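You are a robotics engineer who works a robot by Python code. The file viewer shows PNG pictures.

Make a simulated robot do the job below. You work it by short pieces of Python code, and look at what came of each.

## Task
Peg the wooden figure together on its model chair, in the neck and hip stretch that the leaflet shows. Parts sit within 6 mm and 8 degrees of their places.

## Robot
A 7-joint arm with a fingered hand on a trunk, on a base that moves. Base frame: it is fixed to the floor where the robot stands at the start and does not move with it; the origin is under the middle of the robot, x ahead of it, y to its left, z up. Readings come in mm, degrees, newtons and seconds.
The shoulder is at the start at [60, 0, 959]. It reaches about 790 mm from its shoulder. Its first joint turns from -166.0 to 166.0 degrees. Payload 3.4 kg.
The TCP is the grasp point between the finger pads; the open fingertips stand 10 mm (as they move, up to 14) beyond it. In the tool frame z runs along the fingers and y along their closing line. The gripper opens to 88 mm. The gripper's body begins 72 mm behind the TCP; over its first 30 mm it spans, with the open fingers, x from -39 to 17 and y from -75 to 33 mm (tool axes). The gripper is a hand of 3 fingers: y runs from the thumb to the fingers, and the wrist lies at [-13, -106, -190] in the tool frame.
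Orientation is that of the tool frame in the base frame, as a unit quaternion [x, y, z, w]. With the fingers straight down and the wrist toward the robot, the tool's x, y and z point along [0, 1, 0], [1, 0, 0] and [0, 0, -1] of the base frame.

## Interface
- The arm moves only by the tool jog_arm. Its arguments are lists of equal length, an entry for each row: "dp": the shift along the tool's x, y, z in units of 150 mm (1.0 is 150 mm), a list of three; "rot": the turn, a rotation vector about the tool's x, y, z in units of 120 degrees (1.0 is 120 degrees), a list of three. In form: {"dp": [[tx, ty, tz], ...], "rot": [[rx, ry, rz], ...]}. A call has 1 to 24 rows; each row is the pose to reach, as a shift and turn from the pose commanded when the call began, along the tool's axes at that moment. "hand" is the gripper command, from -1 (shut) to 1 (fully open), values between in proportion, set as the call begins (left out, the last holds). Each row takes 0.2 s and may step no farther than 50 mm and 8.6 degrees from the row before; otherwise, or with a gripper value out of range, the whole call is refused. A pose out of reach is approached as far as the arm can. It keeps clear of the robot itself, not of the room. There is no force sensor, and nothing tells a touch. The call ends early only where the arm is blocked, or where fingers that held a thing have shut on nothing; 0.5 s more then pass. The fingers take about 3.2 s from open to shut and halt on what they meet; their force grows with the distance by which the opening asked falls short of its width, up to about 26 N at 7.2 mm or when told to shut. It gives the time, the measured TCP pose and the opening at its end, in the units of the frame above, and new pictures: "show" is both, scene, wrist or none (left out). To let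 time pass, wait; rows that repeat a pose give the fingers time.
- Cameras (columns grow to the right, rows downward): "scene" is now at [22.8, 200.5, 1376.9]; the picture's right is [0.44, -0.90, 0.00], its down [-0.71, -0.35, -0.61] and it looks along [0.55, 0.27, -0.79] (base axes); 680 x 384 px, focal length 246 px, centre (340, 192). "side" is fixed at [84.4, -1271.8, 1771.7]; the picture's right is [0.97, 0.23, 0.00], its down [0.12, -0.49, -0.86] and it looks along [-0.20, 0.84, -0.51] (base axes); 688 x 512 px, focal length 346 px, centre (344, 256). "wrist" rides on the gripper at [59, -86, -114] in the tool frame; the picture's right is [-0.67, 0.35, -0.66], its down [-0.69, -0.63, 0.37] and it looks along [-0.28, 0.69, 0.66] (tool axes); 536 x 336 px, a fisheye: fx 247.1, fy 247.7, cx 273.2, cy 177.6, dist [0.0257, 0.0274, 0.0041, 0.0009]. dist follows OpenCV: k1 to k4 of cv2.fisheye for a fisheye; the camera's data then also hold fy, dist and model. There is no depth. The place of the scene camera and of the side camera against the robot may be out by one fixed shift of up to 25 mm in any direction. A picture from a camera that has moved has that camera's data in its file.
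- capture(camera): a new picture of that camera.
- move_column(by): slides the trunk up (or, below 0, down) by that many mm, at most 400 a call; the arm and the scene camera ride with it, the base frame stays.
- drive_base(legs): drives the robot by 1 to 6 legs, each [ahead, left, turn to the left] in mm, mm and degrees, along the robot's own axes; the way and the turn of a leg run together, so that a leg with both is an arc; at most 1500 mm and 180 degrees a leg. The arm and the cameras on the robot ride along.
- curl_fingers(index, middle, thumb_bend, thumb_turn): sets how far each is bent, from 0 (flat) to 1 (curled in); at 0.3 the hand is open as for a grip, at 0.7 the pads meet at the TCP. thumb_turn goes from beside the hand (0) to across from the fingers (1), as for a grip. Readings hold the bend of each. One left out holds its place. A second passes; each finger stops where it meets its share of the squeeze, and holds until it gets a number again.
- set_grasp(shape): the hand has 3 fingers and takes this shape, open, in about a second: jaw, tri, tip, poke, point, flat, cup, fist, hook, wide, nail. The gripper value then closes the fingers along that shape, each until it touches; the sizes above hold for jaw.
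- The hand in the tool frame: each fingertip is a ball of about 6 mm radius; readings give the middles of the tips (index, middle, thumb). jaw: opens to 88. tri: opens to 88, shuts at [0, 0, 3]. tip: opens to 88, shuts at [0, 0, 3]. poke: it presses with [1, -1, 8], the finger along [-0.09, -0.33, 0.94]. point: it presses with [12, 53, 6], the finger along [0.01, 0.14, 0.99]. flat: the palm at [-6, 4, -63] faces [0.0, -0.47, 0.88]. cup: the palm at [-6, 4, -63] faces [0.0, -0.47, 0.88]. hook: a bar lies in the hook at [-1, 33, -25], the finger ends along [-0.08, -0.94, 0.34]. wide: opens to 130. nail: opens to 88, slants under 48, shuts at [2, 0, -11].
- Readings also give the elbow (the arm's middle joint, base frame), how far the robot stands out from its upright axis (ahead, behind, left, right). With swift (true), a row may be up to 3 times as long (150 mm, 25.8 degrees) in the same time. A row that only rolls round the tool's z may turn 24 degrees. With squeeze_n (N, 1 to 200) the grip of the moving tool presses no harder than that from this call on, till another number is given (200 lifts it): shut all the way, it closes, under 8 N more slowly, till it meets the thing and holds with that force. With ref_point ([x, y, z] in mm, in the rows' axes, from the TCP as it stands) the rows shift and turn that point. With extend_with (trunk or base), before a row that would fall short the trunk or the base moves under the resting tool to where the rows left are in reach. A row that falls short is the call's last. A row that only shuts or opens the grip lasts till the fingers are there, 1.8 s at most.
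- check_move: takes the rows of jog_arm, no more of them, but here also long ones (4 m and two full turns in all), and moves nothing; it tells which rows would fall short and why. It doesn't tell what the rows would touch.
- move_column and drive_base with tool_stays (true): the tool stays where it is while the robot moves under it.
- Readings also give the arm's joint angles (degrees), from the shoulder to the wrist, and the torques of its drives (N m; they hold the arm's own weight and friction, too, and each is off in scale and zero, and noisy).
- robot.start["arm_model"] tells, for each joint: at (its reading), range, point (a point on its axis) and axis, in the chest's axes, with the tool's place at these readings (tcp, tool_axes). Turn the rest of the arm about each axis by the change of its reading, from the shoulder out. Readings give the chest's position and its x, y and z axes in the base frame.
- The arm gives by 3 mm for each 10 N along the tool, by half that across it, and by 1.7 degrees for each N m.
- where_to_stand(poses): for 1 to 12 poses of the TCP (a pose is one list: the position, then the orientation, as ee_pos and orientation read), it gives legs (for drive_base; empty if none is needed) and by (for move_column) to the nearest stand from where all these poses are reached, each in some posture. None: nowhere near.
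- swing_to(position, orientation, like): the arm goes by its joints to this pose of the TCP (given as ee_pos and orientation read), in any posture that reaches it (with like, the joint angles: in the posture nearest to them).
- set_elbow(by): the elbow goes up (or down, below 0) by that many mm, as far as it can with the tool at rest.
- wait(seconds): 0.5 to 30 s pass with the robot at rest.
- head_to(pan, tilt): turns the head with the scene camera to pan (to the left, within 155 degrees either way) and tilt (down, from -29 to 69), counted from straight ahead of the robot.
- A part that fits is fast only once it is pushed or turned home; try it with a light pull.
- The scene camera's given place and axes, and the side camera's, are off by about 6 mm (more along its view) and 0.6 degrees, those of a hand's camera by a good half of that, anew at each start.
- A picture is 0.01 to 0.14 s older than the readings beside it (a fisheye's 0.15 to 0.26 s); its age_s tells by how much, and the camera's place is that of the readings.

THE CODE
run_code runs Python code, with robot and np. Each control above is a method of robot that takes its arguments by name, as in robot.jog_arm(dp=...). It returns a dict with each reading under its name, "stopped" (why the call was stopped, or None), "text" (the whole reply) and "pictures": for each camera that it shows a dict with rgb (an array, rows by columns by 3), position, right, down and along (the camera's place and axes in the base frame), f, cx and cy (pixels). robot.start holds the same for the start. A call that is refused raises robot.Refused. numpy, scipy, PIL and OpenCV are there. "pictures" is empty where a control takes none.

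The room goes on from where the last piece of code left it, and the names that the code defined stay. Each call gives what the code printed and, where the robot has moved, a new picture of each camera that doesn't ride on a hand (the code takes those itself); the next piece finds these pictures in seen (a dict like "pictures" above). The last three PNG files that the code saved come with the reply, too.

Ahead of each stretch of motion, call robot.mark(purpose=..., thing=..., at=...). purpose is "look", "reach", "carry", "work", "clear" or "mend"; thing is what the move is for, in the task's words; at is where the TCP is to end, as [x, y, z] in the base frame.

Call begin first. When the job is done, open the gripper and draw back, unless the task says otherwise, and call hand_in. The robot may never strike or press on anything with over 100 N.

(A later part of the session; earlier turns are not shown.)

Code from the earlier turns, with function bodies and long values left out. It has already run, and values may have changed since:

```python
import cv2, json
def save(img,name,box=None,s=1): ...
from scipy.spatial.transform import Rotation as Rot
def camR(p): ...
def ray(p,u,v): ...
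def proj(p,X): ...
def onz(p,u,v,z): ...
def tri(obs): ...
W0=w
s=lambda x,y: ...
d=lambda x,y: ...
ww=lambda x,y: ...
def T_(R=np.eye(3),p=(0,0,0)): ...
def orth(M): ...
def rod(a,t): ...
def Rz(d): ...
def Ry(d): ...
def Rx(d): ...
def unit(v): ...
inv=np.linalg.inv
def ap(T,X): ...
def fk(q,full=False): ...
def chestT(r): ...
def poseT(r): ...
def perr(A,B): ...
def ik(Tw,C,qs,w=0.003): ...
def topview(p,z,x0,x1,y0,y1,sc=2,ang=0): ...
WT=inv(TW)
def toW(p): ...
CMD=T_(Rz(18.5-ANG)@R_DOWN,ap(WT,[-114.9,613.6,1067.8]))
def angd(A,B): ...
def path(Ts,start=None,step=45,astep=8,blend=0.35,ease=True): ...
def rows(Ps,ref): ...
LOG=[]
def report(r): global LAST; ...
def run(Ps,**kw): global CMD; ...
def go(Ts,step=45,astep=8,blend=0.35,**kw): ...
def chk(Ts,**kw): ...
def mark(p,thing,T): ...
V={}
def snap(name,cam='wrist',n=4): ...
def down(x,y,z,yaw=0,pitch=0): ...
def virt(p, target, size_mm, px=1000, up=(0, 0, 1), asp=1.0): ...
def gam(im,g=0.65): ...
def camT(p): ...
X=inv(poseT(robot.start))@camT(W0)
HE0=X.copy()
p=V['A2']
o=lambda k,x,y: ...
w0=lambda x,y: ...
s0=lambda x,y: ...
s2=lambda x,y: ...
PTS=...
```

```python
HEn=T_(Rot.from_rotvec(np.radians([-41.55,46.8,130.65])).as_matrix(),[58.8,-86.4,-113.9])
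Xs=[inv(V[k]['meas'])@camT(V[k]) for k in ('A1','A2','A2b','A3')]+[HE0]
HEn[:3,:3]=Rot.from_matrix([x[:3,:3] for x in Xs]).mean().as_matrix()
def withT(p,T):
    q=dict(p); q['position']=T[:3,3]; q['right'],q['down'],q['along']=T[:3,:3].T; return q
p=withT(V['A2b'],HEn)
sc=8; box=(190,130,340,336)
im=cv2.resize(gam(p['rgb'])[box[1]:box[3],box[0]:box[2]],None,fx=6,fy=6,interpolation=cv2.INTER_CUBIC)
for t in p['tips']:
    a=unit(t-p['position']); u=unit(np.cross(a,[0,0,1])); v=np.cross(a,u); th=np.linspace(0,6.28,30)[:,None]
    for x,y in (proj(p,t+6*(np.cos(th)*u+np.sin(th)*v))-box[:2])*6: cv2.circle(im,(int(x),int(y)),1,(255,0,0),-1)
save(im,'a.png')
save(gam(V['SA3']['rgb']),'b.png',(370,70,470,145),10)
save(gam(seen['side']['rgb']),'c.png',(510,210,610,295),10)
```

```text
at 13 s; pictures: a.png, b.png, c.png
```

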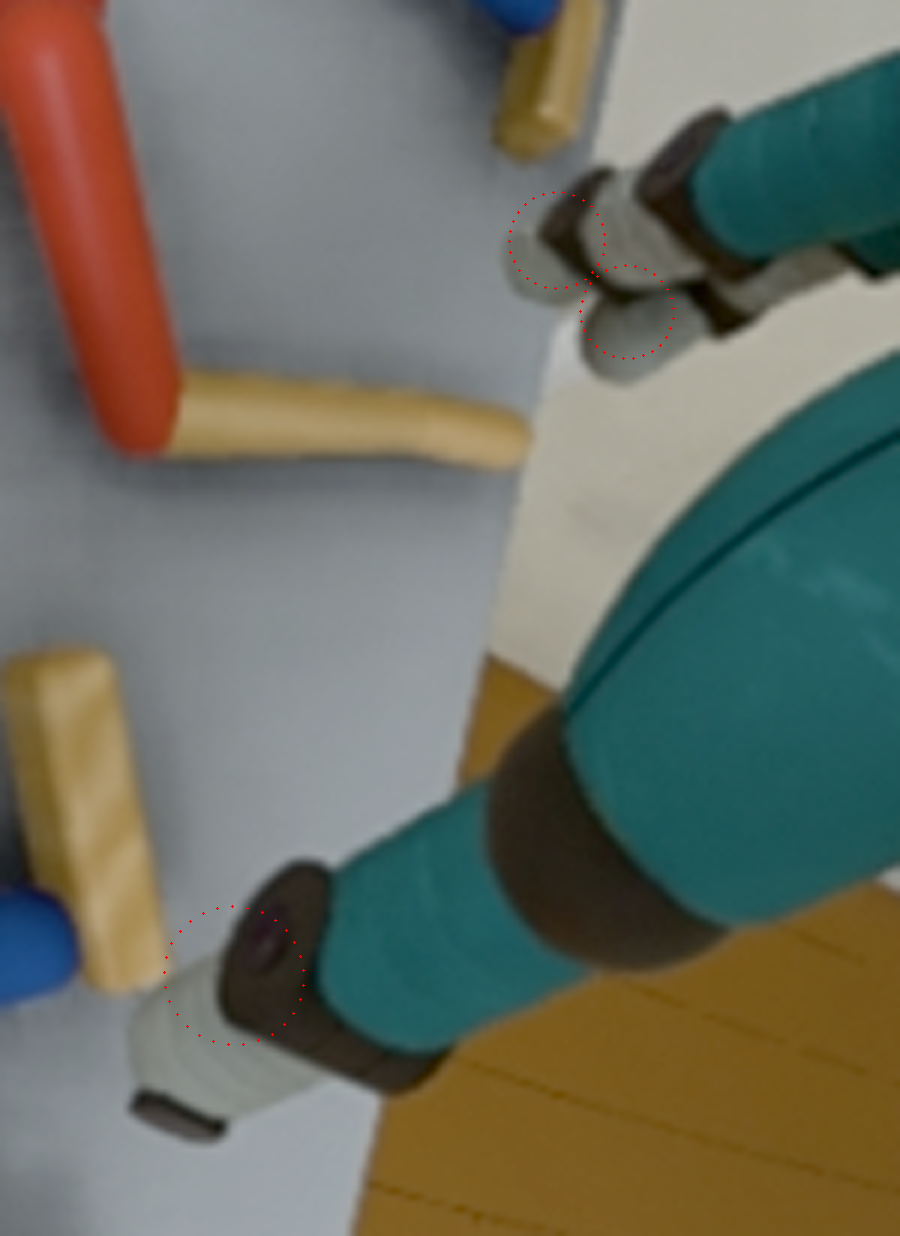

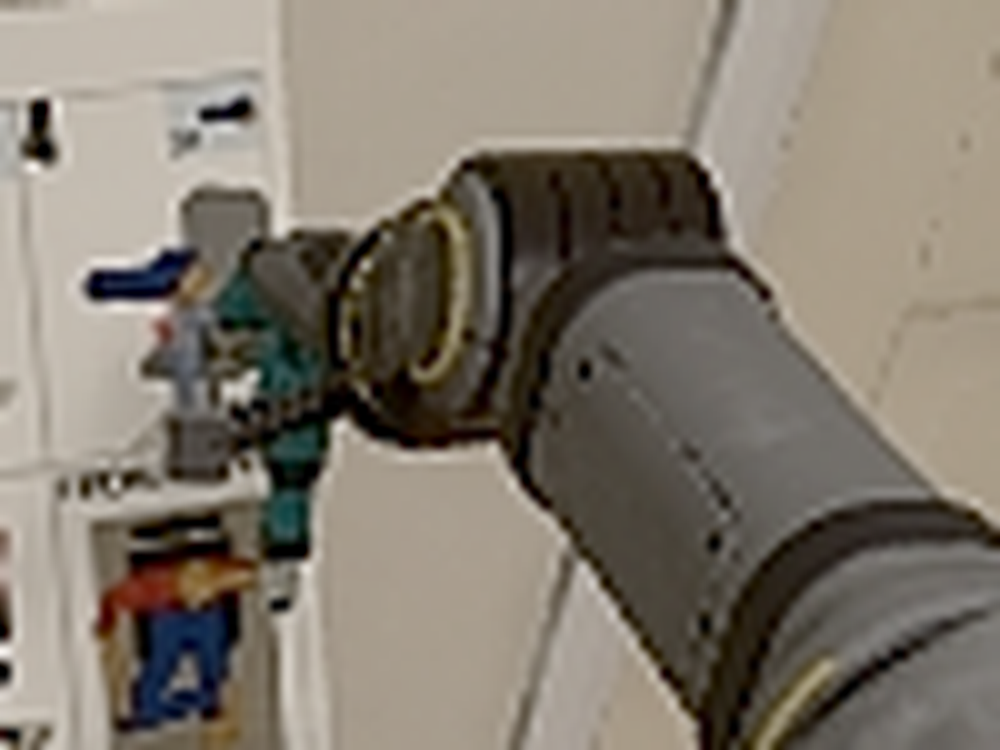

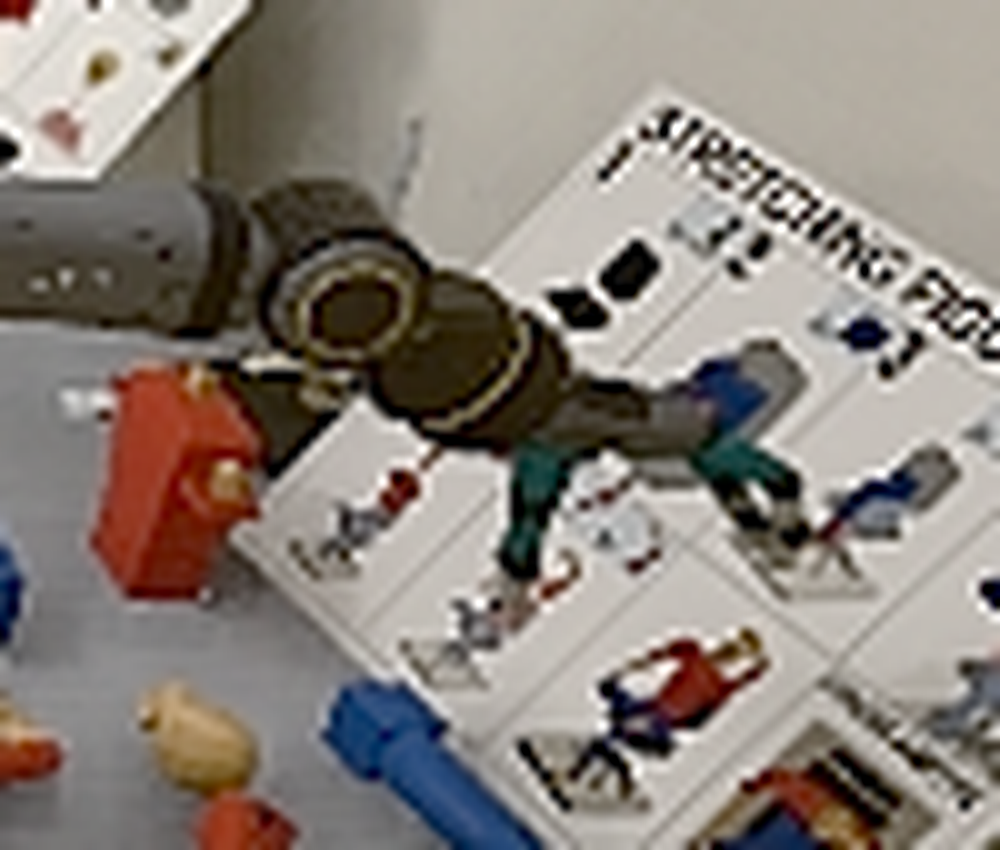

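```python
def X6(v): return T_(Rot.from_rotvec(np.radians(v[3:6])).as_matrix(),v[:3])
def v6(T): return np.r_[T[:3,3],np.degrees(Rot.from_matrix(T[:3,:3]).as_rotvec())]
for k in V:
    V[k]['name']=k
    V[k].setdefault('cam','wrist' if V[k].get('model') else ('side' if k[0]=='D' else 'scene'))
PAR={'he':np.zeros(6),'sc':np.zeros(6),'scsh':np.zeros(3),'sd':np.zeros(6)}
PRI={'he':(np.zeros(6),np.array([3,3,4,.4,.4,.4])),'sc':(np.zeros(6),np.array([6,6,9,.6,.6,.6])),'scsh':(np.zeros(3),np.ones(3)*12),'sd':(np.zeros(6),np.array([14,14,16,.6,.6,.6]))}
def regview(k):
    PAR['v_'+k]=np.zeros(6); V[k]['name']=k
    sg={'wrist':[1,1,1,.1,.1,.1],'scene':[1.2,1.2,1.2,.1,.1,.1],'side':[.01]*6}[V[k]['cam']]
    PRI['v_'+k]=(np.zeros(6),np.array(sg))
for k in V: regview(k)
def camTc(k,P=None):
    P=P or PAR; p=V[k]
    if 'T0' not in p: p['T0']=camT(p)
    T=p['T0']@X6(P['v_'+k])
    if p['cam']=='wrist': return T@X6(P['he'])
    if p['cam']=='scene': return T_(p=P['scsh'])@T@X6(P['sc'])
    return T@X6(P['sd'])
def cam(k,P=None): return withT(V[k],camTc(k,P))
def toolT(k,P=None):
    P=P or PAR; camTc(k,P); return V[k]['T0']@X6(P['v_'+k])@inv(HEn)
def solve(terms,free,iters=8,hub=1.5,cov=False):
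    # terms: (fn(P)->residuals in sigmas, set of keys)
    free=[k for k in free]; off={}; n=0
    for k in free: off[k]=n; n+=len(PAR[k])
    for it in range(iters):
        H=np.zeros((n,n)); g=np.zeros(n); rs=[]
        for fn,keys in terms:
            ks=[k for k in keys if k in off]
            if not ks: continue
            r0=fn(PAR); rs.append(r0)
            if len(r0)==0: continue
            J=[]; idx=[]
            for k in ks:
                for i in range(len(PAR[k])):
                    P=dict(PAR); v=PAR[k].copy(); v[i]+=1e-3; P[k]=v
                    J.append((fn(P)-r0)/1e-3); idx.append(off[k]+i)
            J=np.array(J).T; w=1/(1+(r0/hub)**2)
            H[np.ix_(idx,idx)]+=J.T@(J*w[:,None]); g[idx]+=J.T@(w*r0)
        for k in free:
            sl=np.arange(off[k],off[k]+len(PAR[k]))
            if k in PRI:
                m,sg=PRI[k]; H[sl,sl]+=1/sg**2; g[sl]+=(PAR[k]-m)/sg**2
            else: H[sl,sl]+=1e-4
        dx=-np.linalg.solve(H,g)
        for k in free: PAR[k]=PAR[k]+dx[off[k]:off[k]+len(PAR[k])]
        if np.abs(dx).max()<0.01: break
    r=np.concatenate(rs); Cv=inv(H); sd=np.sqrt(np.diag(Cv))
    global SD; SD={k:sd[off[k]:off[k]+len(PAR[k])] for k in free}
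    return len(r),float(np.sqrt(np.mean(r**2))),float(np.median(np.abs(r)))
d0=lambda x,y:(V['D0'],410+x/5,160+y/5)
for k,v in {'plate FR':d0(234,490),'plate BR':d0(464,482),'seat peg':d0(388,341),'pel pegL':d0(432,521),'torso peg':d0(600,435),'pel sFL':d0(406,528),'pel sFR':d0(421,562),'head':d0(602,620),'leaf TR':d0(1175,508),'leaf TL':d0(829,291)}.items(): PTS[k].append(v)
PTS['leaf BR']=[o('A2b',735,322),o('A3',536,737),d0(882,768)]
PTS['switch']=[o('A1',1243,441),o('A2',1227,272),o('A3',1055,202),(V['W0'],849/2,131/2),(V['W1'],946/2,340/2),(V['S2'],413.5,16)]
PTS['plate FL']=[s0(79,680),d0(181,409),w0(80,441),s2(226,968),(V['W1'],539/2,335/2)]
PTS['table FL']=[(V['W1'],266/2,76/2),(V['S0'],90.5,195)]
def ptterm(name,ob,sg=0.7):
    k=ob[0]['name']; uv=np.array(ob[1:])
    return (lambda P:(proj(cam(k,P),P['p_'+name])[0]-uv)/sg,{'p_'+name,'v_'+k}|ckeys(k))
def ckeys(k): return {'wrist':{'he'},'scene':{'sc','scsh'},'side':{'sd'}}[V[k]['cam']]|{'v_'+k}
PT_TERMS=[]
for n,ob in PTS.items():
    if n.startswith('seat ') and n!='seat peg' or n=='pel tFL': continue
    PAR['p_'+n]=tri(ob)[0]; PT_TERMS+=[ptterm(n,x) for x in ob]
print(solve(PT_TERMS,list(PAR),20,hub=4));print(solve(PT_TERMS,list(PAR),10))
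for k in PAR: print(k,PAR[k],SD[k])
```

```text
(216, 0.5202206752227505, 0.3262876891719608)
(216, 0.6700212652073657, 0.2903626643076913)
he [ 0.93 -1.84  3.31 -0.18  0.16  0.03] [2.68 2.52 2.99 0.17 0.14 0.18]
sc [-1.49  4.   -3.26  0.38  0.22 -0.47] [4.46 4.92 6.11 0.29 0.27 0.17]
scsh [-10.43   2.93  -5.15] [4.99 5.28 7.23]
sd [-4.41  2.76 13.26 -0.17 -0.14 -0.17] [10.79 10.77  9.35  0.28  0.32  0.31]
v_S0 [ 0.08  0.13 -0.09 -0.02  0.01  0.02] [1.14 1.12 1.13 0.09 0.09 0.09]
v_S1 [0. 0. 0. 0. 0. 0.] [1.2 1.2 1.2 0.1 0.1 0.1]
v_S2 [-0.14  0.03  0.04  0.03 -0.   -0.03] [1.14 1.12 1.13 0.09 0.09 0.09]
v_D0 [-0.  0.  0. -0. -0. -0.] [0.01 0.01 0.01 0.01 0.01 0.01]
v_W0 [ 0.5   0.03  0.26  0.01  0.04 -0.  ] [0.92 0.9  0.94 0.08 0.09 0.09]
v_W1 [-0.13  0.14 -0.1  -0.03  0.02  0.02] [0.96 0.93 0.99 0.09 0.09 0.09]
v_A1 [ 0.27  0.26  0.09 -0.04  0.   -0.01] [0.81 0.79 0.88 0.09 0.09 0.09]
v_A2 [-0.64 -1.65 -0.75  0.08 -0.08  0.05] [0.75 0.7  0.8  0.09 0.08 0.08]
v_A2b [-0.18  0.74  0.42 -0.02  0.01 -0.03] [0.87 0.79 0.89 0.09 0.09 0.09]
v_A3 [ 0.28  0.28  0.28 -0.01  0.01 -0.03] [0.89 0.88 0.94 0.1  0.1  0.1 ]
v_SA3 [0. 0. 0. 0. 0. 0.] [1.2 1.2 1.2 0.1 0.1 0.1]
p_pel tBL [660.13 260.39 819.32] [3.54 3.   3.73]
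p_pel tBR [641.19 184.49 822.7 ] [3.18 2.97 3.32]
p_pel tFR [605.43 195.17 818.58] [3.23 3.08 3.38]
p_pel sFL [583.23 276.39 782.19] [3.15 2.96 3.63]
p_pel sFR [565.87 199.86 785.22] [3.21 2.99 4.07]
p_pel pegL [599.44 254.5  798.69] [3.2  2.97 3.67]
p_plate BR [681.19 346.78 792.56] [3.53 3.05 3.75]
p_plate FR [420.89 345.58 791.91] [2.98 2.94 3.79]
p_seat peg [606.65 441.02 917.24] [4.29 2.98 3.97]
p_torso bFL [737.9  275.64 781.67] [4.22 3.11 4.13]
p_torso bFR [728.02 221.11 783.08] [3.43 3.06 3.45]
p_torso pegL [762.12 300.38 874.53] [4.05 3.07 3.63]
p_torso peg [748.45 245.94 902.92] [4.37 3.07 3.67]
p_leaf TR [ 961.43 -144.32 1049.48] [4.14 3.46 3.24]
p_leaf TL [ 957.5   272.66 1047.56] [4.82 3.31 3.62]
p_head [670.7   58.45 805.55] [3.34 2.99 3.5 ]
p_disc [812.97 417.59 781.55] [6.84 4.19 5.83]
p_Lhand [577.7  153.35 792.15] [3.05 2.94 3.35]
p_leaf BR [ 813.23 -147.33  790.16] [3.73 3.4  4.07]
p_switch [1027.24 -210.1  1199.1 ] [5.24 4.56 3.63]
p_plate FL [421.12 535.3  792.05] [3.75 3.05 4.17]
p_table FL [402.04 986.7  779.61] [6.79 6.71 7.38]
at 13 s; pictures: none, as the robot has not moved
```

```python
def shot(name,cam_='wrist'):
    p=snap(name,cam_); regview(name)
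    if cam_=='wrist': print(name,'tool err by camera',perr(toolT(name),CMD))
    return p
A4=down(610,120,930,65,5)
mark('look','pelvis and seat peg',A4)
go([A4]); p=shot('A4'); save(p['rgb'],'a.png',None,2.5)
P1=down(632,227,885,-14,0)
mark('reach','pelvis',down(632,227,816))
go([P1],hand=0.55); p=shot('P1'); save(p['rgb'],'b.png',None,2.5)
```

```text
t 16.1 stopped None pos [612.94 120.13 934.  ] err [ 2.94  0.13  4.    0.17 -0.35  0.17] gap 87.6 
 q [-115.4, -66.1, -93.0, 66.3, -29.4, 76.8, -64.1] tq [-0.85, 8.96, 4.31, -2.87, 0.64, -0.12, -0.02] 
 tips [[4.9, 48.5, 1.8], [-9.1, 49.9, 2.7], [0.1, -49.9, -0.1]] elbow [ 263.7    18.82 1060.8 ]
A4 tool err by camera [ 2.67  0.87  2.94  0.18 -0.17  0.13]
t 19.2 stopped None pos [633.79 227.9  885.8 ] err [ 1.79  0.9   0.8   0.16 -0.04  0.03] gap 67.6 
 q [-143.8, -24.4, -133.2, 100.7, -52.7, 35.4, 54.2] tq [0.17, 7.27, 1.64, -5.8, -0.23, -0.29, -0.03] 
 tips [[5.1, 39.9, 2.4], [-8.8, 39.7, 3.4], [0.7, -40.1, 3.0]] elbow [ 247.3   160.82 1188.1 ]
P1 tool err by camera [2.76 1.24 1.17 0.03 0.08 0.08]
at 19 s; pictures: scene, side, a.png, b.png
```

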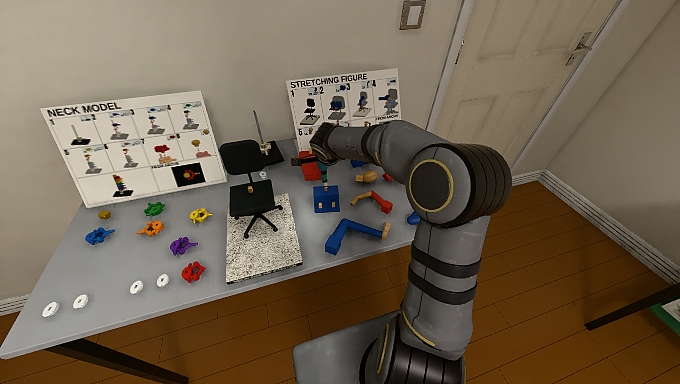

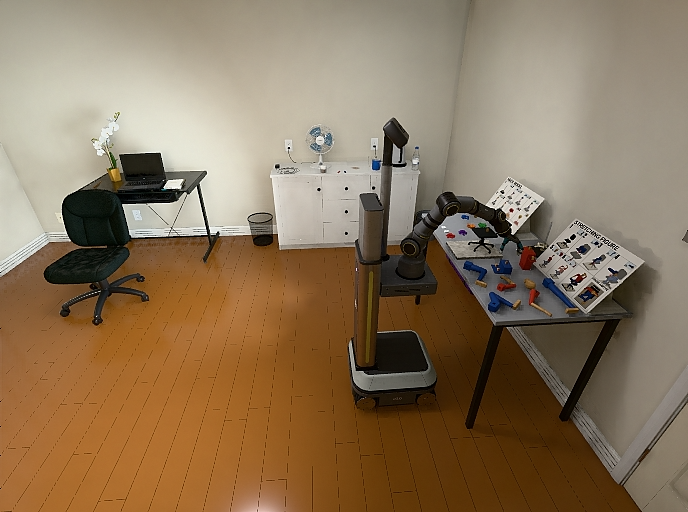

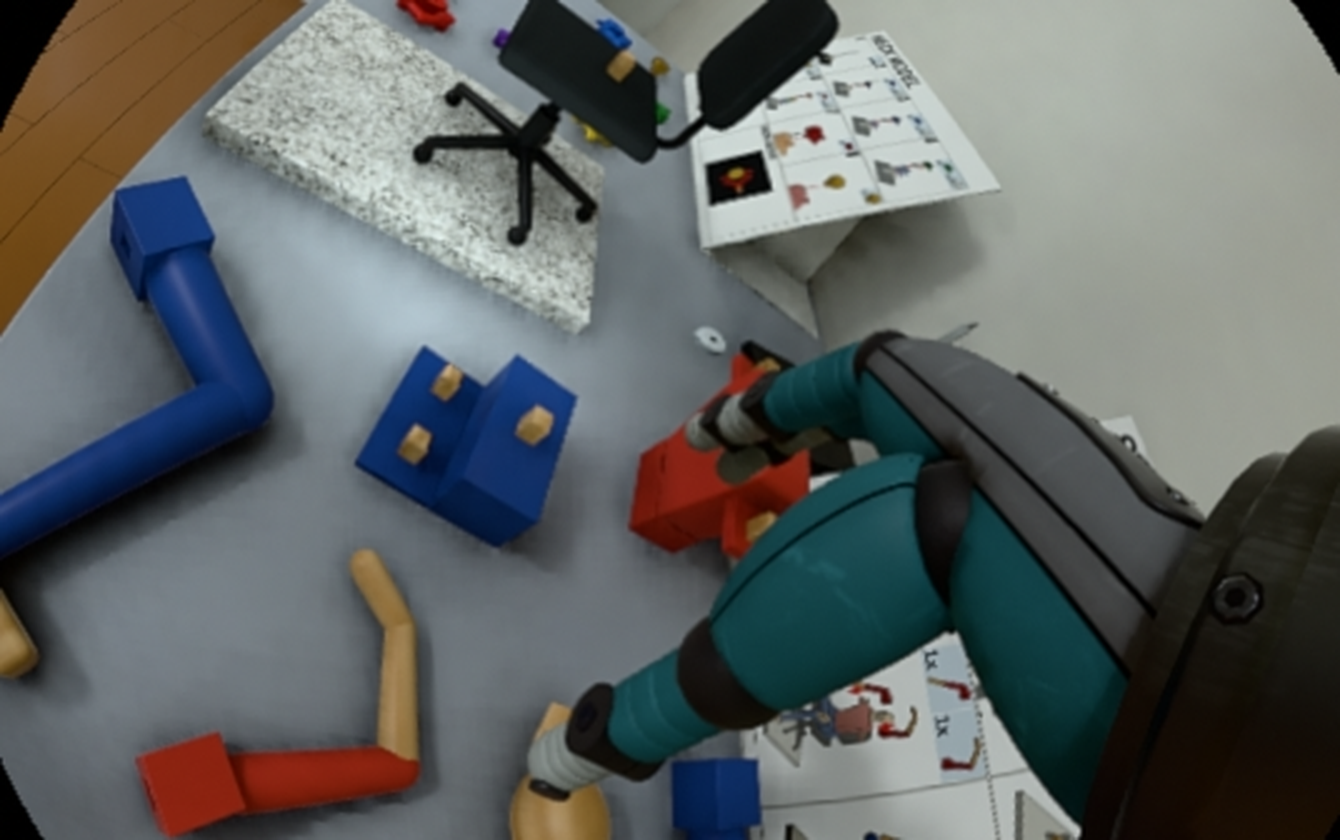

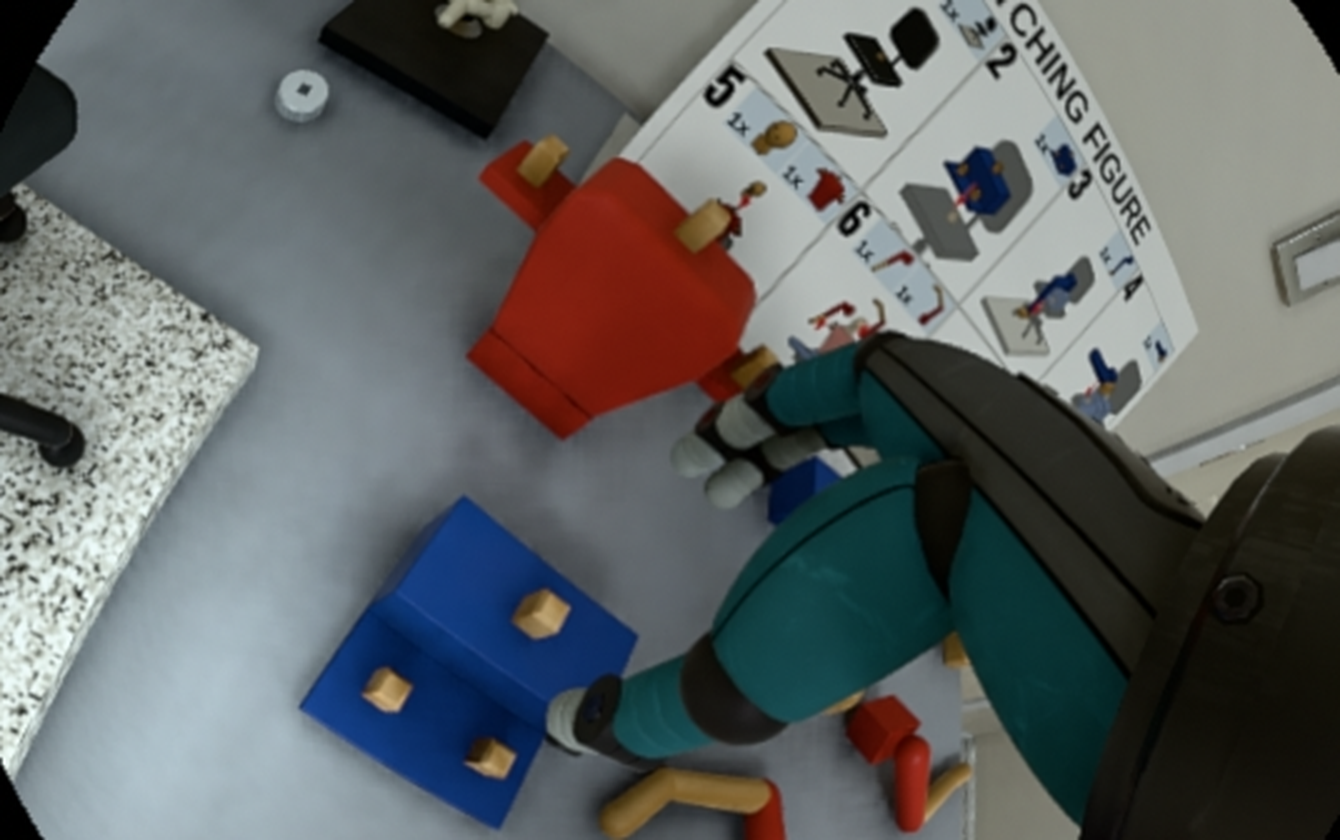

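```python
add={'pel tBL':[o('A4',577,398),o('P1',465,496)],'pel tBR':[o('A4',539,520),o('P1',638,636)],'pel sFL':[o('A4',426,346),o('P1',301,707)],'pel sFR':[o('A4',356,460),o('P1',498,829)],
'plate BR':[o('A4',588,322),o('P1',259,349)],'plate FR':[o('A4',205,116)],'torso bFL':[o('A4',640,457),o('P1',468,356)],'torso bFR':[o('A4',629,526),o('P1',562,438)],
'leaf TR':[o('P1',1198,329)],'disc':[o('A4',712,338),o('P1',303,90)],'seat peg':[o('A4',628,55)],'torso peg':[o('P1',720,211)],'torso pegL':[o('P1',558,146)],'Lhand':[o('A4',365,565),o('P1',618,820)]}
for k,v in add.items(): PTS[k]+=v
PT_TERMS=[]
for n,ob in PTS.items():
    if 'p_'+n in PAR: PT_TERMS+=[ptterm(n,x) for x in ob]
print(solve(PT_TERMS,list(PAR),20,hub=4));print(solve(PT_TERMS,list(PAR),10))
for k in PAR: print(k,PAR[k],SD[k])

# ---------- model machinery
HF=np.array([[0,3,2,1],[4,5,6,7],[0,1,5,4],[1,2,6,5],[2,3,7,6],[3,0,4,7]])
HEd=[(0,1,0,2),(1,2,0,3),(2,3,0,4),(3,0,0,5),(4,5,1,2),(5,6,1,3),(6,7,1,4),(7,4,1,5),(0,4,2,5),(1,5,2,3),(2,6,3,4),(3,7,4,5)]
HEd=np.array(HEd)
SQ=np.array([[-1,-1],[1,-1],[1,1],[-1,1.]])
def frus(c0,h0,c1,h1,col,T=None,**kw):
    v=np.r_[np.c_[SQ*h0,np.zeros(4)]+c0,np.c_[SQ*h1,np.zeros(4)]+c1]
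    if T is not None: v=ap(T,v)
    return dict(t='hex',v=v,col=col,**kw)
def box(lo,hi,col,T=None,**kw):
    lo=np.array(lo,float);hi=np.array(hi,float);c=(lo+hi)/2;h=(hi-lo)[:2]/2
    return frus([c[0],c[1],lo[2]],h,[c[0],c[1],hi[2]],h,col,T,**kw)
def cone(a,ra,b,rb,col,**kw): return dict(t='cone',a=np.array(a,float),b=np.array(b,float),ra=ra,rb=rb,col=col,**kw)
def ell(c,R,rad,col,**kw): return dict(t='ell',c=np.array(c,float),M=R@np.diag(rad),col=col,**kw)
def sph(c,r,col,**kw): return ell(c,np.eye(3),[r]*3,col,**kw)
def peg(c,P):
    w,h,ch,cw=P['g_peg']; c=np.array(c,float); u=np.array([0,0,1.])
    return [frus(c,w/2,c+u*(h-ch),w/2,'wood',skip=[4,5,6,7],sil=True),frus(c+u*(h-ch),w/2,c+u*h,w/2-cw,'wood',skip=[0,1,2,3],sil=True)]
def hexplanes(v):
    f=v[HF]; n=np.cross(f[:,2]-f[:,0],f[:,3]-f[:,1]); n/=np.linalg.norm(n,axis=1)[:,None]
    return n,(n*f.mean(1)).sum(1)
def cpoints(pr,o,smp):
    if pr['t']=='hex':
        e,s=smp; v=pr['v']; a=v[HEd[e,0]]; b=v[HEd[e,1]]
        return a+(b-a)*s[:,None],b-a
    if pr['t']=='cone':
        sg,s=smp; a,b=pr['a'],pr['b']; L=np.linalg.norm(b-a); u=(b-a)/L
        k=(pr['ra']-pr['rb'])/L; w=o-a; wu=w@u; wp=w-wu*u; d=np.linalg.norm(wp); e1=wp/d; e2=np.cross(u,e1)
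        c1=np.clip((pr['ra']-k*wu)/d,-.99,.99); c2=np.sqrt(max(1-k*k-c1*c1,1e-6))
        n=k*u+c1*e1+sg[:,None]*c2*e2
        A=a+pr['ra']*n; B=b+pr['rb']*n
        return A+(B-A)*s[:,None],B-A
    _,s=smp; M=pr['M']; w=np.linalg.solve(M,o-pr['c']); d=np.linalg.norm(w); w=w/d
    e1=unit(np.cross(w,[.31,.77,.12])); e2=np.cross(w,e1); r=np.sqrt(1-1/d**2); th=(s*2*np.pi)[:,None]
    return (w/d+r*(np.cos(th)*e1+np.sin(th)*e2))@M.T+pr['c'],(-np.sin(th)*e1+np.cos(th)*e2)@M.T
def csamples(pr,o,dpx=2.5):
    if pr['t']=='hex':
        v=pr['v']; n,d=hexplanes(v); fr=n@o>d; ds=dpx*np.linalg.norm(v.mean(0)-o)/247; E=[];S=[];K=[]
        for i,(a,b,f1,f2) in enumerate(HEd):
            if i in pr.get('skip',()) or not(fr[f1] or fr[f2]): continue
            sil=fr[f1]!=fr[f2]
            if pr.get('sil') and not sil: continue
            m=max(int(np.linalg.norm(np.cross(v[a]-v[b],unit(v[a]-o)))/ds),1)
            mg=min(0.3,ds*.7/np.linalg.norm(v[a]-v[b]))
            E+=[i]*m; S+=list(mg+(1-2*mg)*(np.arange(m)+.5)/m); K+=[sil]*m
        return (np.array(E,int),np.array(S)),np.array(K,bool),v.mean(0)
    if pr['t']=='cone':
        c=(pr['a']+pr['b'])/2; m=max(int(np.linalg.norm(pr['a']-pr['b'])/(1.5*dpx*np.linalg.norm(c-o)/247)),2); s=(np.arange(m)+.5)/m
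        return (np.r_[np.ones(m),-np.ones(m)],np.r_[s,s]),np.ones(2*m,bool),c
    c=pr['c']; m=max(int(6.28*np.linalg.norm(pr['M'][:,0])/(dpx*np.linalg.norm(c-o)/247)),6)
    return (np.zeros(m),np.arange(m)/m),np.ones(m,bool),c
def hits(pr,o,X,eps=0.25):
    # entry parameter t of rays o->X (X at t=1), inf if missed
    D=X-o
    if pr['t']=='hex':
        n,d=hexplanes(pr['v']); den=D@n.T; num=(d-eps)-n@o
        with np.errstate(divide='ignore',invalid='ignore'): t=num/den
        t0=np.where(den<0,t,-np.inf).max(1); t1=np.where(den>0,t,np.inf).min(1)
        return np.where((t0<t1)&(t1>0),t0,np.inf)
    if pr['t']=='cone':
        s=np.linspace(0,1,40); C=pr['a']+(pr['b']-pr['a'])*s[:,None]-o; R=pr['ra']+(pr['rb']-pr['ra'])*s-eps
        L=np.linalg.norm(D,axis=1); b=(D/L[:,None])@C.T; q=R**2-((C**2).sum(1)-b**2)
        return np.where((q>0)&(b>0),(b-np.sqrt(np.abs(q)))/L[:,None],np.inf).min(1)
    Mi=inv(pr['M']*(1-eps/np.linalg.norm(pr['M'][:,0]))); w=Mi@(o-pr['c']); Dd=D@Mi.T
    a=(Dd**2).sum(1); b=Dd@w; q=b*b-a*(w@w-1)
    return np.where((q>0)&(b<0),(-b-np.sqrt(np.abs(q)))/a,np.inf)
def samp(img,uv):
    sh=uv.shape[:-1]; m=(uv.reshape(-1,1,2)-.5).astype(np.float32)
    out=np.concatenate([cv2.remap(img,m[i:i+30000,:,0],m[i:i+30000,:,1],cv2.INTER_CUBIC,borderMode=cv2.BORDER_CONSTANT) for i in range(0,len(m),30000)])
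    return out.reshape(*sh,-1)
def iscol(c,col):
    r,g,b=c[...,0]+1,c[...,1]+1,c[...,2]+1
    if col=='blue': return (b>1.9*r)&(b>1.35*g)&(b>18)
    if col=='red': return (r>2.1*g)&(r>2.1*b)&(r>28)
    if col=='wood': return (r>1.3*b)&(r>1.08*g)&(r<2.0*g)&(g>1.12*b)&(r>45)
    if col=='dark': return np.maximum(np.maximum(r,g),b)<60
    if col=='teal': return (g>1.7*r)&(b<1.3*g)&(g>18)
    return np.ones(r.shape,bool)
MOD={}; GEO={}; SCN={}; PFN={}
def poseof(pk,P): return PFN[pk][0](P) if pk in PFN else BASE[pk]@X6(P[pk])
def pkeys(pk): return set(PFN[pk][1]) if pk in PFN else {pk}
BASE={}
def newpose(pk,T,sg=None):
    BASE[pk]=T.copy(); PAR[pk]=np.zeros(6); PFN.pop(pk,None); PRI.pop(pk,None)
    if sg is not None: PRI[pk]=(np.zeros(6),np.array(sg,float))
def handmask(k):
    p=V[k]
    if 'mask' in p: return p['mask']
    m=np.zeros(p['rgb'].shape[:2],np.uint8)
    if p['cam']=='wrist':
        cv2.fillPoly(m,[(np.array([(860,330),(900,325),(1010,362),(1200,505),(1260,450),(1340,420),(1340,840),(1080,840),(990,720),(945,630),(800,715),(740,745),(680,700),(675,640),(740,550),(870,460),(780,430),(760,380)])/2.5).astype(np.int32)],1)
        m|=cv2.morphologyEx(iscol(p['rgb'].astype(float),'teal').astype(np.uint8),cv2.MORPH_OPEN,np.ones((5,5)))
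        tips=p.get('tips',np.array(robot.start['fingertips'])); c=withT(p,HEn@X6(PAR['he']))
        for t,bs,r,of in zip(tips,[(310,160),(325,176),(262,288)],[10,10,14],[0,0,1]):
            u=proj(c,t+of*np.array([0,-2,2]))[0]; cv2.line(m,tuple(int(x) for x in u),bs,1,2*r)
        m=cv2.dilate(m,np.ones((5,5)))
        yy,xx=np.mgrid[:336,:536]; m[np.hypot(xx-273,yy-177)>296]=1
    m[:3]=1;m[-3:]=1;m[:,:3]=1;m[:,-3:]=1
    p['mask']=m; return m
def measure(k,part,rng=4):
    p=cam(k); pk=SCN[k][part]; T=poseof(pk,PAR); o=ap(inv(T),p['position']); prs=MOD[part](PAR)
    if 'f32' not in V[k]: V[k]['f32']=V[k]['rgb'].astype(np.float32)
    img=V[k]['f32']; hm=handmask(k); out=[]
    others=[(inv(poseof(q,PAR))@T,MOD[n](PAR)) for n,q in SCN[k].items()]
    for i,pr in enumerate(prs):
        if pr.get('nofit'): continue
        smp,sil,cen=csamples(pr,o)
        if len(sil)==0: continue
        X,Tn=cpoints(pr,o,smp); Tn=Tn/np.linalg.norm(Tn,axis=1)[:,None]
        N3=np.cross(Tn,X-o); N3/=np.linalg.norm(N3,axis=1)[:,None]
        if pr['t']=='cone': cen=pr['a']+(pr['b']-pr['a'])*smp[1][:,None]
        N3*=np.sign(((X-cen)*N3).sum(1))[:,None]
        pxmm=np.linalg.norm(X-o,axis=1)[:,None]/p['f']
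        vis=np.ones(len(X),bool); ok=vis.copy(); same=np.zeros(len(X),bool); tb=np.full(len(X),np.inf)
        for Tr,qs in others:
            o2=ap(Tr,o); X2=ap(Tr,X); Xo=ap(Tr,X+N3*pxmm*2); Xi=ap(Tr,X-N3*pxmm*2)
            for q in qs:
                if q.get('hole'): continue
                vis&=~(hits(q,o2,X2)<0.999)
                t=hits(q,o2,Xo,0); ok&=~(t<0.96); nb=t<tb; same=np.where(nb,q['col']==pr['col'],same); tb=np.minimum(t,tb)
        uv=proj(p,ap(T,X)); t2=proj(p,ap(T,X+Tn*.1))-uv; t2/=np.linalg.norm(t2,axis=1)[:,None]+1e-12
        n2=np.c_[t2[:,1],-t2[:,0]]; n2*=np.sign(((proj(p,ap(T,X+N3*.1))-uv)*n2).sum(1))[:,None]
        ins=(uv[:,0]>0)&(uv[:,1]>0)&(uv[:,0]<hm.shape[1])&(uv[:,1]<hm.shape[0])&((ap(T,X)-p['position'])@p['along']>0)
        ui=np.where(ins[:,None],uv,0).astype(int); vis&=ins&(hm[ui[:,1],ui[:,0]]==0)
        st=0.25; ss=np.arange(-rng-2.5,rng+2.51,st)
        pf=samp(img,np.where(ins[:,None],uv,0)[:,None]+n2[:,None]*ss[None,:,None])
        dd=pf[:,4:]-pf[:,:-4]; lum=dd@np.array([.3,.59,.11]); G=np.sqrt(lum**2+0.35*((dd-lum[...,None])**2).sum(-1))[:,8:-8]; sc=ss[10:-10]
        cin=iscol(pf[:,2:-18],pr['col']); cout=iscol(pf[:,20:],pr['col'])
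        inner=(~sil)|same
        good=cin&np.where(inner[:,None],cout,~cout|(pr['col']=='any'))
        lm=np.zeros_like(good); lm[:,1:-1]=(G[:,1:-1]>=G[:,:-2])&(G[:,1:-1]>G[:,2:])
        Sx=G*good*lm*np.exp(-.5*(sc/(rng*.8))**2); j=np.clip(Sx.argmax(1),1,len(sc)-2); ar=np.arange(len(X))
        g0,g1,g2=G[ar,j-1],G[ar,j],G[ar,j+1]; off=sc[j]+st*np.clip(.5*(g0-g2)/(g0-2*g1+g2-1e-9),-1,1)
        ok&=vis&(Sx.max(1)>0)&(g1>np.where(inner,2.5,5))
        if pr['t']!='hex': ok&=~same
        sg=np.where(inner,0.8,0.5)*pr.get('sg',1)*(1 if p['cam']=='wrist' else 1.3)
        out.append(dict(i=i,smp=(smp[0][ok],smp[1][ok]),uv=(uv+n2*off[:,None])[ok],n=n2[ok],sg=sg[ok],all=uv[vis]))
    return out
def eterm(k,part,rng=4):
    ms=[m for m in measure(k,part,rng) if len(m['uv'])]; pk=SCN[k][part]
    if not ms: return (lambda P:np.zeros(0),set())
    UV=np.concatenate([m['uv'] for m in ms]); N=np.concatenate([m['n'] for m in ms]); SG=np.concatenate([m['sg'] for m in ms])
    def fn(P):
        p=cam(k,P); T=poseof(pk,P); o=ap(inv(T),p['position']); prs=MOD[part](P)
        X=np.concatenate([cpoints(prs[m['i']],o,m['smp'])[0] for m in ms])
        return ((proj(p,ap(T,X))-UV)*N).sum(1)/SG
    return fn,ckeys(k)|pkeys(pk)|set(GEO[part])
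def fit(pairs,free,rngs=(5,3,2),extra=[],iters=4):
    for rg in rngs: res=solve([eterm(k,n,rg) for k,n in pairs]+extra,free,iters,hub=max(1.5,rg*.8))
    return res
def overlay(k,parts=None,sc=None,pad=15,size=900,box_=None):
    ms=[m for n in (parts or SCN[k]) for m in measure(k,n,2.5)]
    A=np.concatenate([m['all'] for m in ms]+[np.zeros((0,2))]); H,Wd=V[k]['rgb'].shape[:2]
    if len(A)==0: return np.zeros((50,50,3),np.uint8)
    x0,y0=np.maximum(A.min(0)-pad,0).astype(int); x1,y1=np.minimum(A.max(0)+pad,[Wd,H]).astype(int)
    if box_: x0,y0,x1,y1=box_
    sc=sc or size/max(x1-x0,y1-y0)
    im=cv2.resize(gam(V[k]['rgb'])[y0:y1,x0:x1],None,fx=sc,fy=sc,interpolation=cv2.INTER_CUBIC)
    for m in ms:
        for u in (m['uv']-[x0,y0])*sc: cv2.circle(im,(int(u[0]),int(u[1])),2,(0,255,0),-1)
        for u in (m['all']-[x0,y0])*sc: cv2.circle(im,(int(u[0]),int(u[1])),1,(255,0,255),-1)
    return im
def tile(ims,nc=2):
    h=max(i.shape[0] for i in ims); w=max(i.shape[1] for i in ims); nr=-(-len(ims)//nc); O=np.zeros((h*nr,w*nc,3),np.uint8)
    for j,i in enumerate(ims): O[j//nc*h:j//nc*h+i.shape[0],j%nc*w:j%nc*w+i.shape[1]]=i
    return O
def setp(k,v,sg): PAR[k]=np.array(v,float); PRI[k]=(np.array(v,float),np.ones(len(v))*np.array(sg,float))
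setp('g_peg',[11,18,3,1],[2,3,1,.7]); setp('zt',[780],10)
setp('g_pel',[19,40,41,40,3,40,21],4) # half depth, half width, height, shelf length, shelf thickness, peg x, peg y
setp('g_pel2',[0,0],[1,.01])
def m_pel(P):
    a,w,h,l,s,px,py=P['g_pel']
    return [box([-a,-w,0],[a,w,h],'blue',skip=[3]),box([-a-l,-w,0],[-a,w,s],'blue',skip=[1,9,10])]+peg([*P['g_pel2'],h],P)+peg([-px,py,s],P)+peg([-px,-py,s],P)
MOD['pel']=m_pel; GEO['pel']=['g_pel','g_peg','g_pel2']
def flatpose(pk,x,y,yaw):
    PAR[pk]=np.array([x,y,yaw],float); PFN[pk]=(lambda P:T_(Rz(P[pk][2]),[P[pk][0],P[pk][1],P['zt'][0]]),[pk,'zt'])
c=(PAR['p_pel tBL']+PAR['p_pel tBR'])/2-Rz(-14)@np.array([19,0,0])
flatpose('pel0',c[0],c[1],-14); PAR['zt'][0]=c[2]-41
for k in V: SCN[k]={'pel':'pel0'}
import time; t=time.time()
prs=[(k,'pel') for k in ('A1','A2','A2b','A4','P1')]
print(fit(prs,['pel0','zt','g_pel'],(6,4,3)),time.time()-t)
print(fit(prs,list(PAR),(3,2),PT_TERMS),time.time()-t)
for k in ('he','pel0','zt','g_pel','g_pel2','g_peg'): print(k,PAR[k],SD[k])
save(tile([overlay(k,size=700) for k in ('A2','A4','P1','A1')]),'a.png')
```

```text
(262, 0.6407324321246178, 0.4020335036514666)
(262, 0.7917395555559854, 0.3292690608040415)
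he [ 1.93 -1.29  3.15 -0.19  0.26  0.04] [2.14 1.54 2.   0.14 0.12 0.15]
sc [-2.36  4.29 -3.21  0.49  0.3  -0.46] [4.4  4.91 6.09 0.28 0.25 0.16]
scsh [-11.52   2.55  -5.01] [4.59 4.78 7.2 ]
sd [-4.62  2.66  6.37 -0.11 -0.23 -0.15] [10.73 10.67  8.67  0.27  0.31  0.3 ]
v_S0 [ 0.04  0.17 -0.2  -0.02  0.01  0.02] [1.14 1.11 1.13 0.09 0.09 0.09]
v_S1 [0. 0. 0. 0. 0. 0.] [1.2 1.2 1.2 0.1 0.1 0.1]
v_S2 [-0.13  0.01  0.14  0.03  0.   -0.03] [1.14 1.12 1.13 0.09 0.09 0.09]
v_D0 [-0.  0.  0. -0. -0. -0.] [0.01 0.01 0.01 0.01 0.01 0.01]
v_W0 [ 0.38 -0.24  0.33  0.03  0.    0.  ] [0.88 0.87 0.93 0.08 0.08 0.08]
v_W1 [-0.1   0.17 -0.07 -0.03  0.02  0.02] [0.95 0.93 0.99 0.09 0.09 0.09]
v_A1 [ 0.17  0.56 -0.52 -0.04 -0.02 -0.04] [0.73 0.72 0.83 0.09 0.08 0.09]
v_A2 [-0.76 -1.86 -1.76  0.11 -0.14  0.04] [0.67 0.63 0.71 0.09 0.08 0.08]
v_A2b [-0.26  0.59  0.57  0.   -0.   -0.04] [0.83 0.76 0.83 0.09 0.09 0.09]
v_A3 [ 0.23  0.03  0.21  0.    0.01 -0.03] [0.86 0.86 0.93 0.09 0.09 0.1 ]
v_SA3 [0. 0. 0. 0. 0. 0.] [1.2 1.2 1.2 0.1 0.1 0.1]
p_pel tBL [658.19 259.91 821.8 ] [1.22 1.23 3.15]
p_pel tBR [641.84 183.55 822.79] [1.14 1.18 3.05]
p_pel tFR [606.1  194.65 818.28] [1.67 1.5  3.23]
p_pel sFL [581.02 275.99 786.05] [1.14 1.22 3.15]
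p_pel sFR [564.85 199.03 787.15] [1.13 1.19 3.13]
p_pel pegL [597.97 253.79 801.17] [1.64 1.29 3.5 ]
p_plate BR [676.98 344.93 796.99] [1.46 1.35 3.35]
p_plate FR [419.38 344.89 795.38] [1.33 1.38 3.22]
p_seat peg [602.57 439.33 920.43] [1.63 1.4  3.14]
p_torso bFL [735.58 275.12 783.85] [1.66 1.31 3.37]
p_torso bFR [726.77 220.43 784.2 ] [1.48 1.28 3.24]
p_torso pegL [761.07 299.32 876.76] [2.87 1.34 3.47]
p_torso peg [746.95 245.96 906.4 ] [2.63 1.4  3.33]
p_leaf TR [ 962.54 -145.89 1050.7 ] [2.77 2.05 3.13]
p_leaf TL [ 956.61  271.62 1049.23] [3.86 1.86 3.45]
p_head [670.73  57.31 806.32] [1.81 1.32 3.38]
p_disc [800.86 413.22 793.42] [3.01 2.13 3.96]
p_Lhand [578.85 152.32 791.28] [1.12 1.17 3.07]
p_leaf BR [ 812.79 -148.32  791.46] [2.42 2.02 3.9 ]
p_switch [1027.38 -211.81 1201.09] [4.73 3.63 3.52]
p_plate FL [419.74 533.77 794.79] [2.62 1.61 4.02]
p_table FL [401.52 983.95 781.57] [6.1  5.84 7.11]
v_A4 [ 0.34  0.08  0.14 -0.07  0.08  0.06] [0.89 0.93 0.92 0.1  0.09 0.09]
v_P1 [ 0.21  0.54  1.29 -0.03  0.06 -0.  ] [0.67 0.69 0.71 0.09 0.09 0.08]
(764, 1.139701900384379, 0.5925036231617984) 0.37127089500427246
(1022, 0.5585000627913717, 0.2849690982026728) 1.5076978206634521
he [ 1.59 -1.83  3.86 -0.16  0.25  0.02] [2.01 1.41 1.89 0.1  0.1  0.11]
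pel0 [631.53 226.12 -11.54] [0.96 0.99 0.14]
zt [782.61] [2.84]
g_pel [19.89 39.6  39.25 39.55  5.7  39.95 20.94] [0.08 0.13 0.23 0.17 0.24 0.17 0.1 ]
g_pel2 [0.09 0.  ] [0.13 0.01]
g_peg [ 9.9  15.75  2.52  0.6 ] [0.12 0.4  0.79 0.19]
at 19 s; pictures: a.png
```

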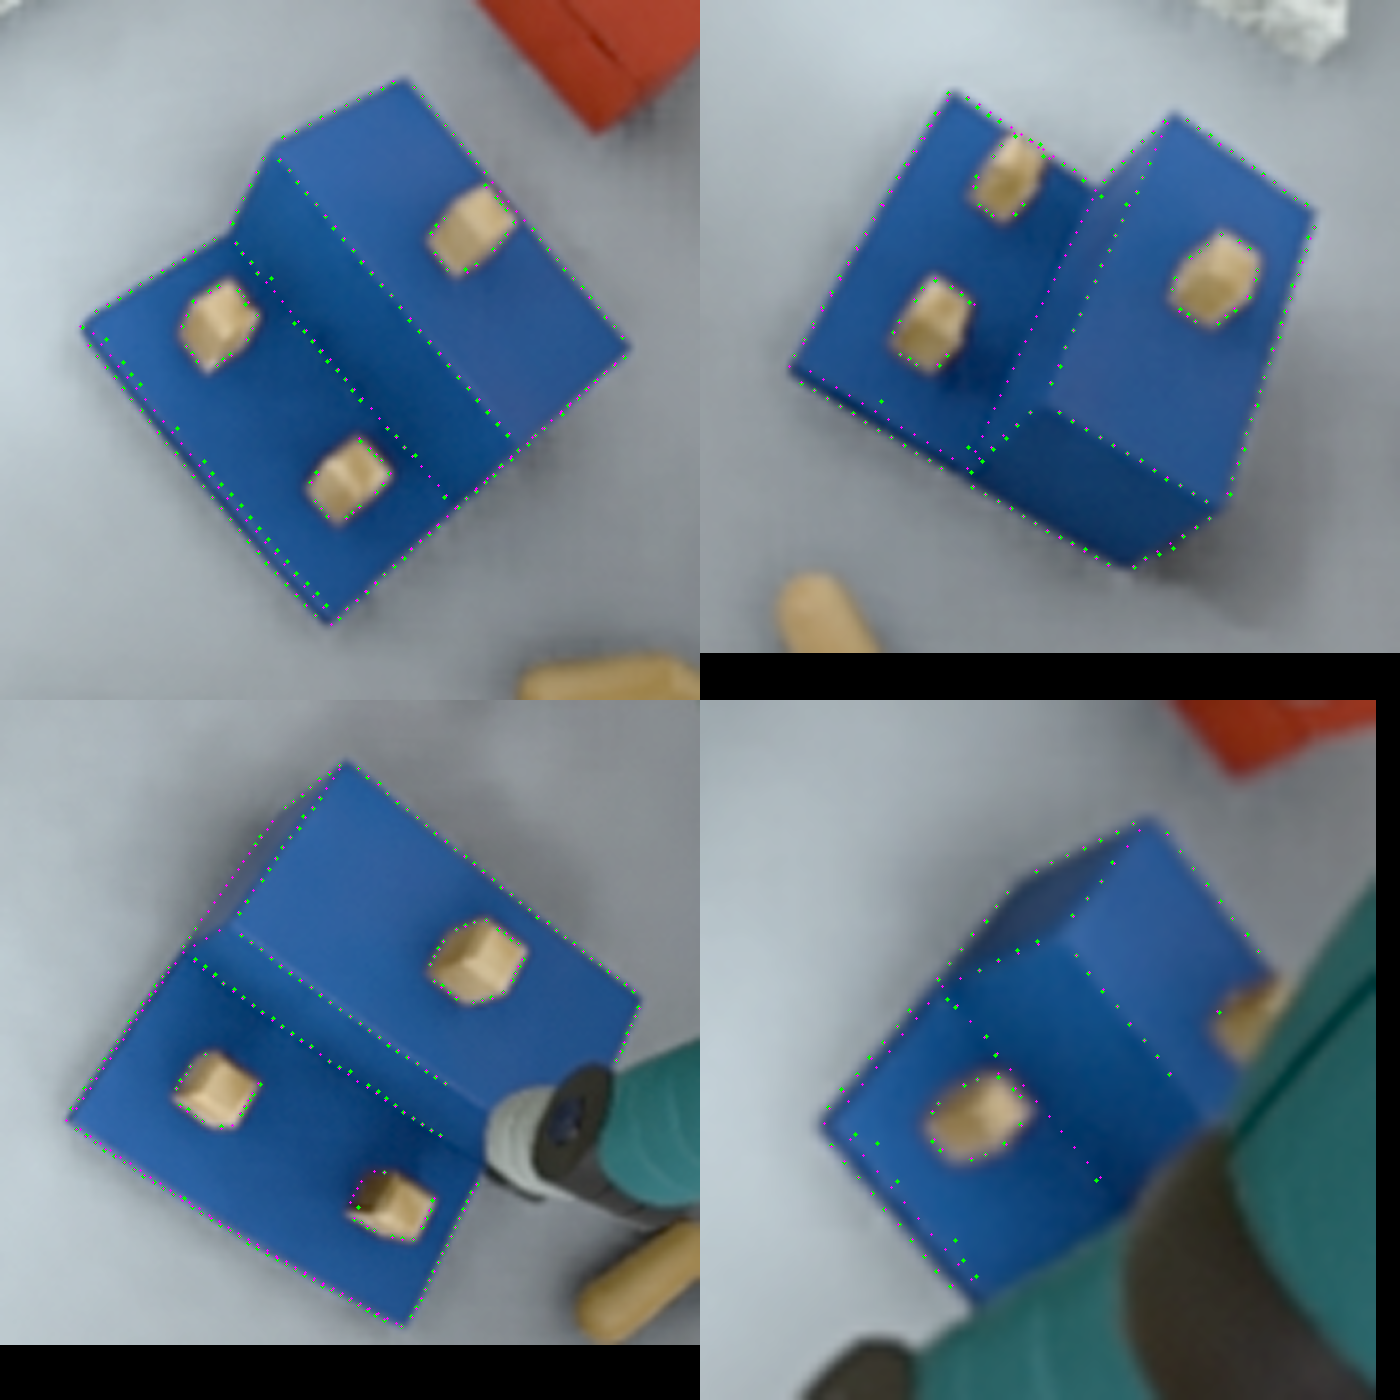

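```python
# chair frame: origin on the table under the seat peg
setp('g_plate',[-183,75,94.5,12,0],[5,5,3,2,3])
setp('g_seat',[-72,42,57,122,16,4,0],[6,6,4,4,4,2,2])  # front, back, half width, top, thickness, edge radius, y offset
setp('g_back',[62,150,72,245,52,7],[10,10,10,10,5,3])
setp('g_cleg',[-15,66,33,24,4.5,3.5,18,6,0],[5,6,5,5,1,1,3,1,40])
def m_chair(P):
    a,b,w,h,yo=P['g_plate']; f,k,sw,t,th,r,sy=P['g_seat']; L=[box([a,-w+yo,0],[b,w+yo,h],'any',nofit=True)]
    L+=[box([f+r,-sw+r+sy,t-th],[k-r,sw-r+sy,t],'dark',nofit=True),box([f+.5,-sw+.5+sy,t-th+r],[k-.5,sw-.5+sy,t-r],'dark',nofit=True)]
    cs=[(f+r,-sw+r+sy),(k-r,-sw+r+sy),(k-r,sw-r+sy),(f+r,sw-r+sy)]
    for z in (t-r,t-th+r):
        for i in range(4):
            A=np.array([*cs[i],z]);B=np.array([*cs[(i+1)%4],z]); L.append(cone(A+(B-A)*.06,r,B-(B-A)*.06,r,'dark'))
    L+=peg([0,0,t],P)
    x0,z0,x1,z1,bw,br=P['g_back']
    L.append(frus([x0,0,z0],[br-.5,bw-br],[x1,0,z1],[br-.5,bw-br],'dark',nofit=True))
    A=np.array([x0,sy,z0]);B=np.array([x1,sy,z1]); ey=np.array([0,1.,0])
    L+=[cone(A-ey*22,br,A+ey*22,br,'dark',sg=2),cone(B-ey*22,br,B+ey*22,br,'dark',sg=2)]+[cone(A+(B-A)*.3+s*ey*(bw-br),br,A+(B-A)*.7+s*ey*(bw-br),br,'dark',sg=2) for s in(1,-1)]
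    cx,R,za,zb,ra,rb,zc,rc,a0=P['g_cleg']
    for i in range(5):
        u=Rz(a0+72*i)@[1,0,0]; c=np.array([cx,sy,0])
        L+=[cone(c+[0,0,za],ra,c+u*R+[0,0,zb],rb,'dark',sg=2),sph(c+u*R+[0,0,zc],rc,'dark',sg=2)]
    L.append(cone([cx,0,za],8,[cx,0,t-th],8,'dark',nofit=True))
    return L
MOD['chair']=m_chair; GEO['chair']=['g_seat','g_back','g_cleg','g_peg']
flatpose('chair0',602.5,439.3,0)
for u,v in [(423,155),(455,97),(517,235),(585,213)]: print(onz(cam('A4'),u/2.5,v/2.5,801)-[602.5,439.3,0])
for u,v in [(260,398),(384,517)]: print(onz(cam('A1'),u/2.5,v/2.5,801)-[602.5,439.3,0])
def ony(p,u,v,y): d=ray(p,u,v); return p['position']+d*(y-p['position'][1])/d[1]
print(ony(cam('A4'),702/2.5,120/2.5,439)-[602.5,439.3,782.6],ony(cam('A4'),735/2.5,120/2.5,390)-[602.5,439.3,782.6],ony(cam('A4'),828/2.5,30/2.5,390)-[602.5,439.3,782.6])
setp('g_tor',[17,28,19,18,38,82,108,5],[3,3,3,3,3,6,4,2])
setp('g_tor2',[12,68,76,82,54,0,0],[3,3,4,4,3,2,2])
def m_tor(P):
    a,w,h,a2,w2,z2,z3,r=P['g_tor']; sa,sw,s0_,s1,py,px,nx=P['g_tor2']
    L=[box([-a,-w,0],[a,w,h],'red',skip=[4,5,6,7]),frus([0,0,h],[a-1,w-1],[0,0,z2],[a2-1.5,w2-1.5],'red',nofit=True),box([-a2+1.5,-w2+1.5,z2],[a2-1.5,w2-1.5,z3-1.5],'red',nofit=True)]
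    cs=SQ*[a2-r,w2-r]; cb=SQ*(np.array(P['g_tor3'])-r)
    for i in range(4):
        A=np.r_[cs[i],z3-r];B=np.r_[cs[(i+1)%4],z3-r]
        L+=[cone(A,r,B,r,'red',sg=1.5),cone(A,r,np.r_[cs[i],z2],r,'red',sg=1.5),cone(np.r_[cs[i],z2],r,np.r_[cb[i],h+3],r,'red',sg=1.5)]
    L+=[box([px-sa,w2-3,s0_],[px+sa,sw,s1],'red',skip=[0,4,8,9]),box([px-sa,-sw,s0_],[px+sa,-w2+3,s1],'red',skip=[2,6,10,11])]
    return L+peg([nx,0,z3],P)+peg([px,py,s1],P)+peg([px,-py,s1],P)
setp('g_tor3',[17,28],3)
MOD['tor']=m_tor; GEO['tor']=['g_tor','g_tor2','g_tor3','g_peg']
flatpose('tor0',747.5,245.5,-9)
for k in V: SCN[k].update(chair='chair0',tor='tor0')
pc=[(k,'chair') for k in ('A1','A2','A4','P1','W0','S0','S2')]; pt=[(k,'tor') for k in ('A1','A2','A2b','A4','P1','W0','S0','S2')]
save(tile([overlay(k,['tor'],size=700) for k in ('A2','P1')]+[overlay(k,['chair'],size=700) for k in ('A1','A4')]),'a.png')
```

```text
[-67.03 -34.89 801.  ]
[-67.72  49.72 801.  ]
[  9.8  -57.09 801.  ]
[ 57.55  10.9  801.  ]
[-65.48  41.51 801.  ]
[-64.46 -39.34 801.  ]
[ 64.09  -0.3  134.97] [ 58.68 -49.3  163.55] [ 53.33 -49.3  235.97]
at 19 s; pictures: a.png
```

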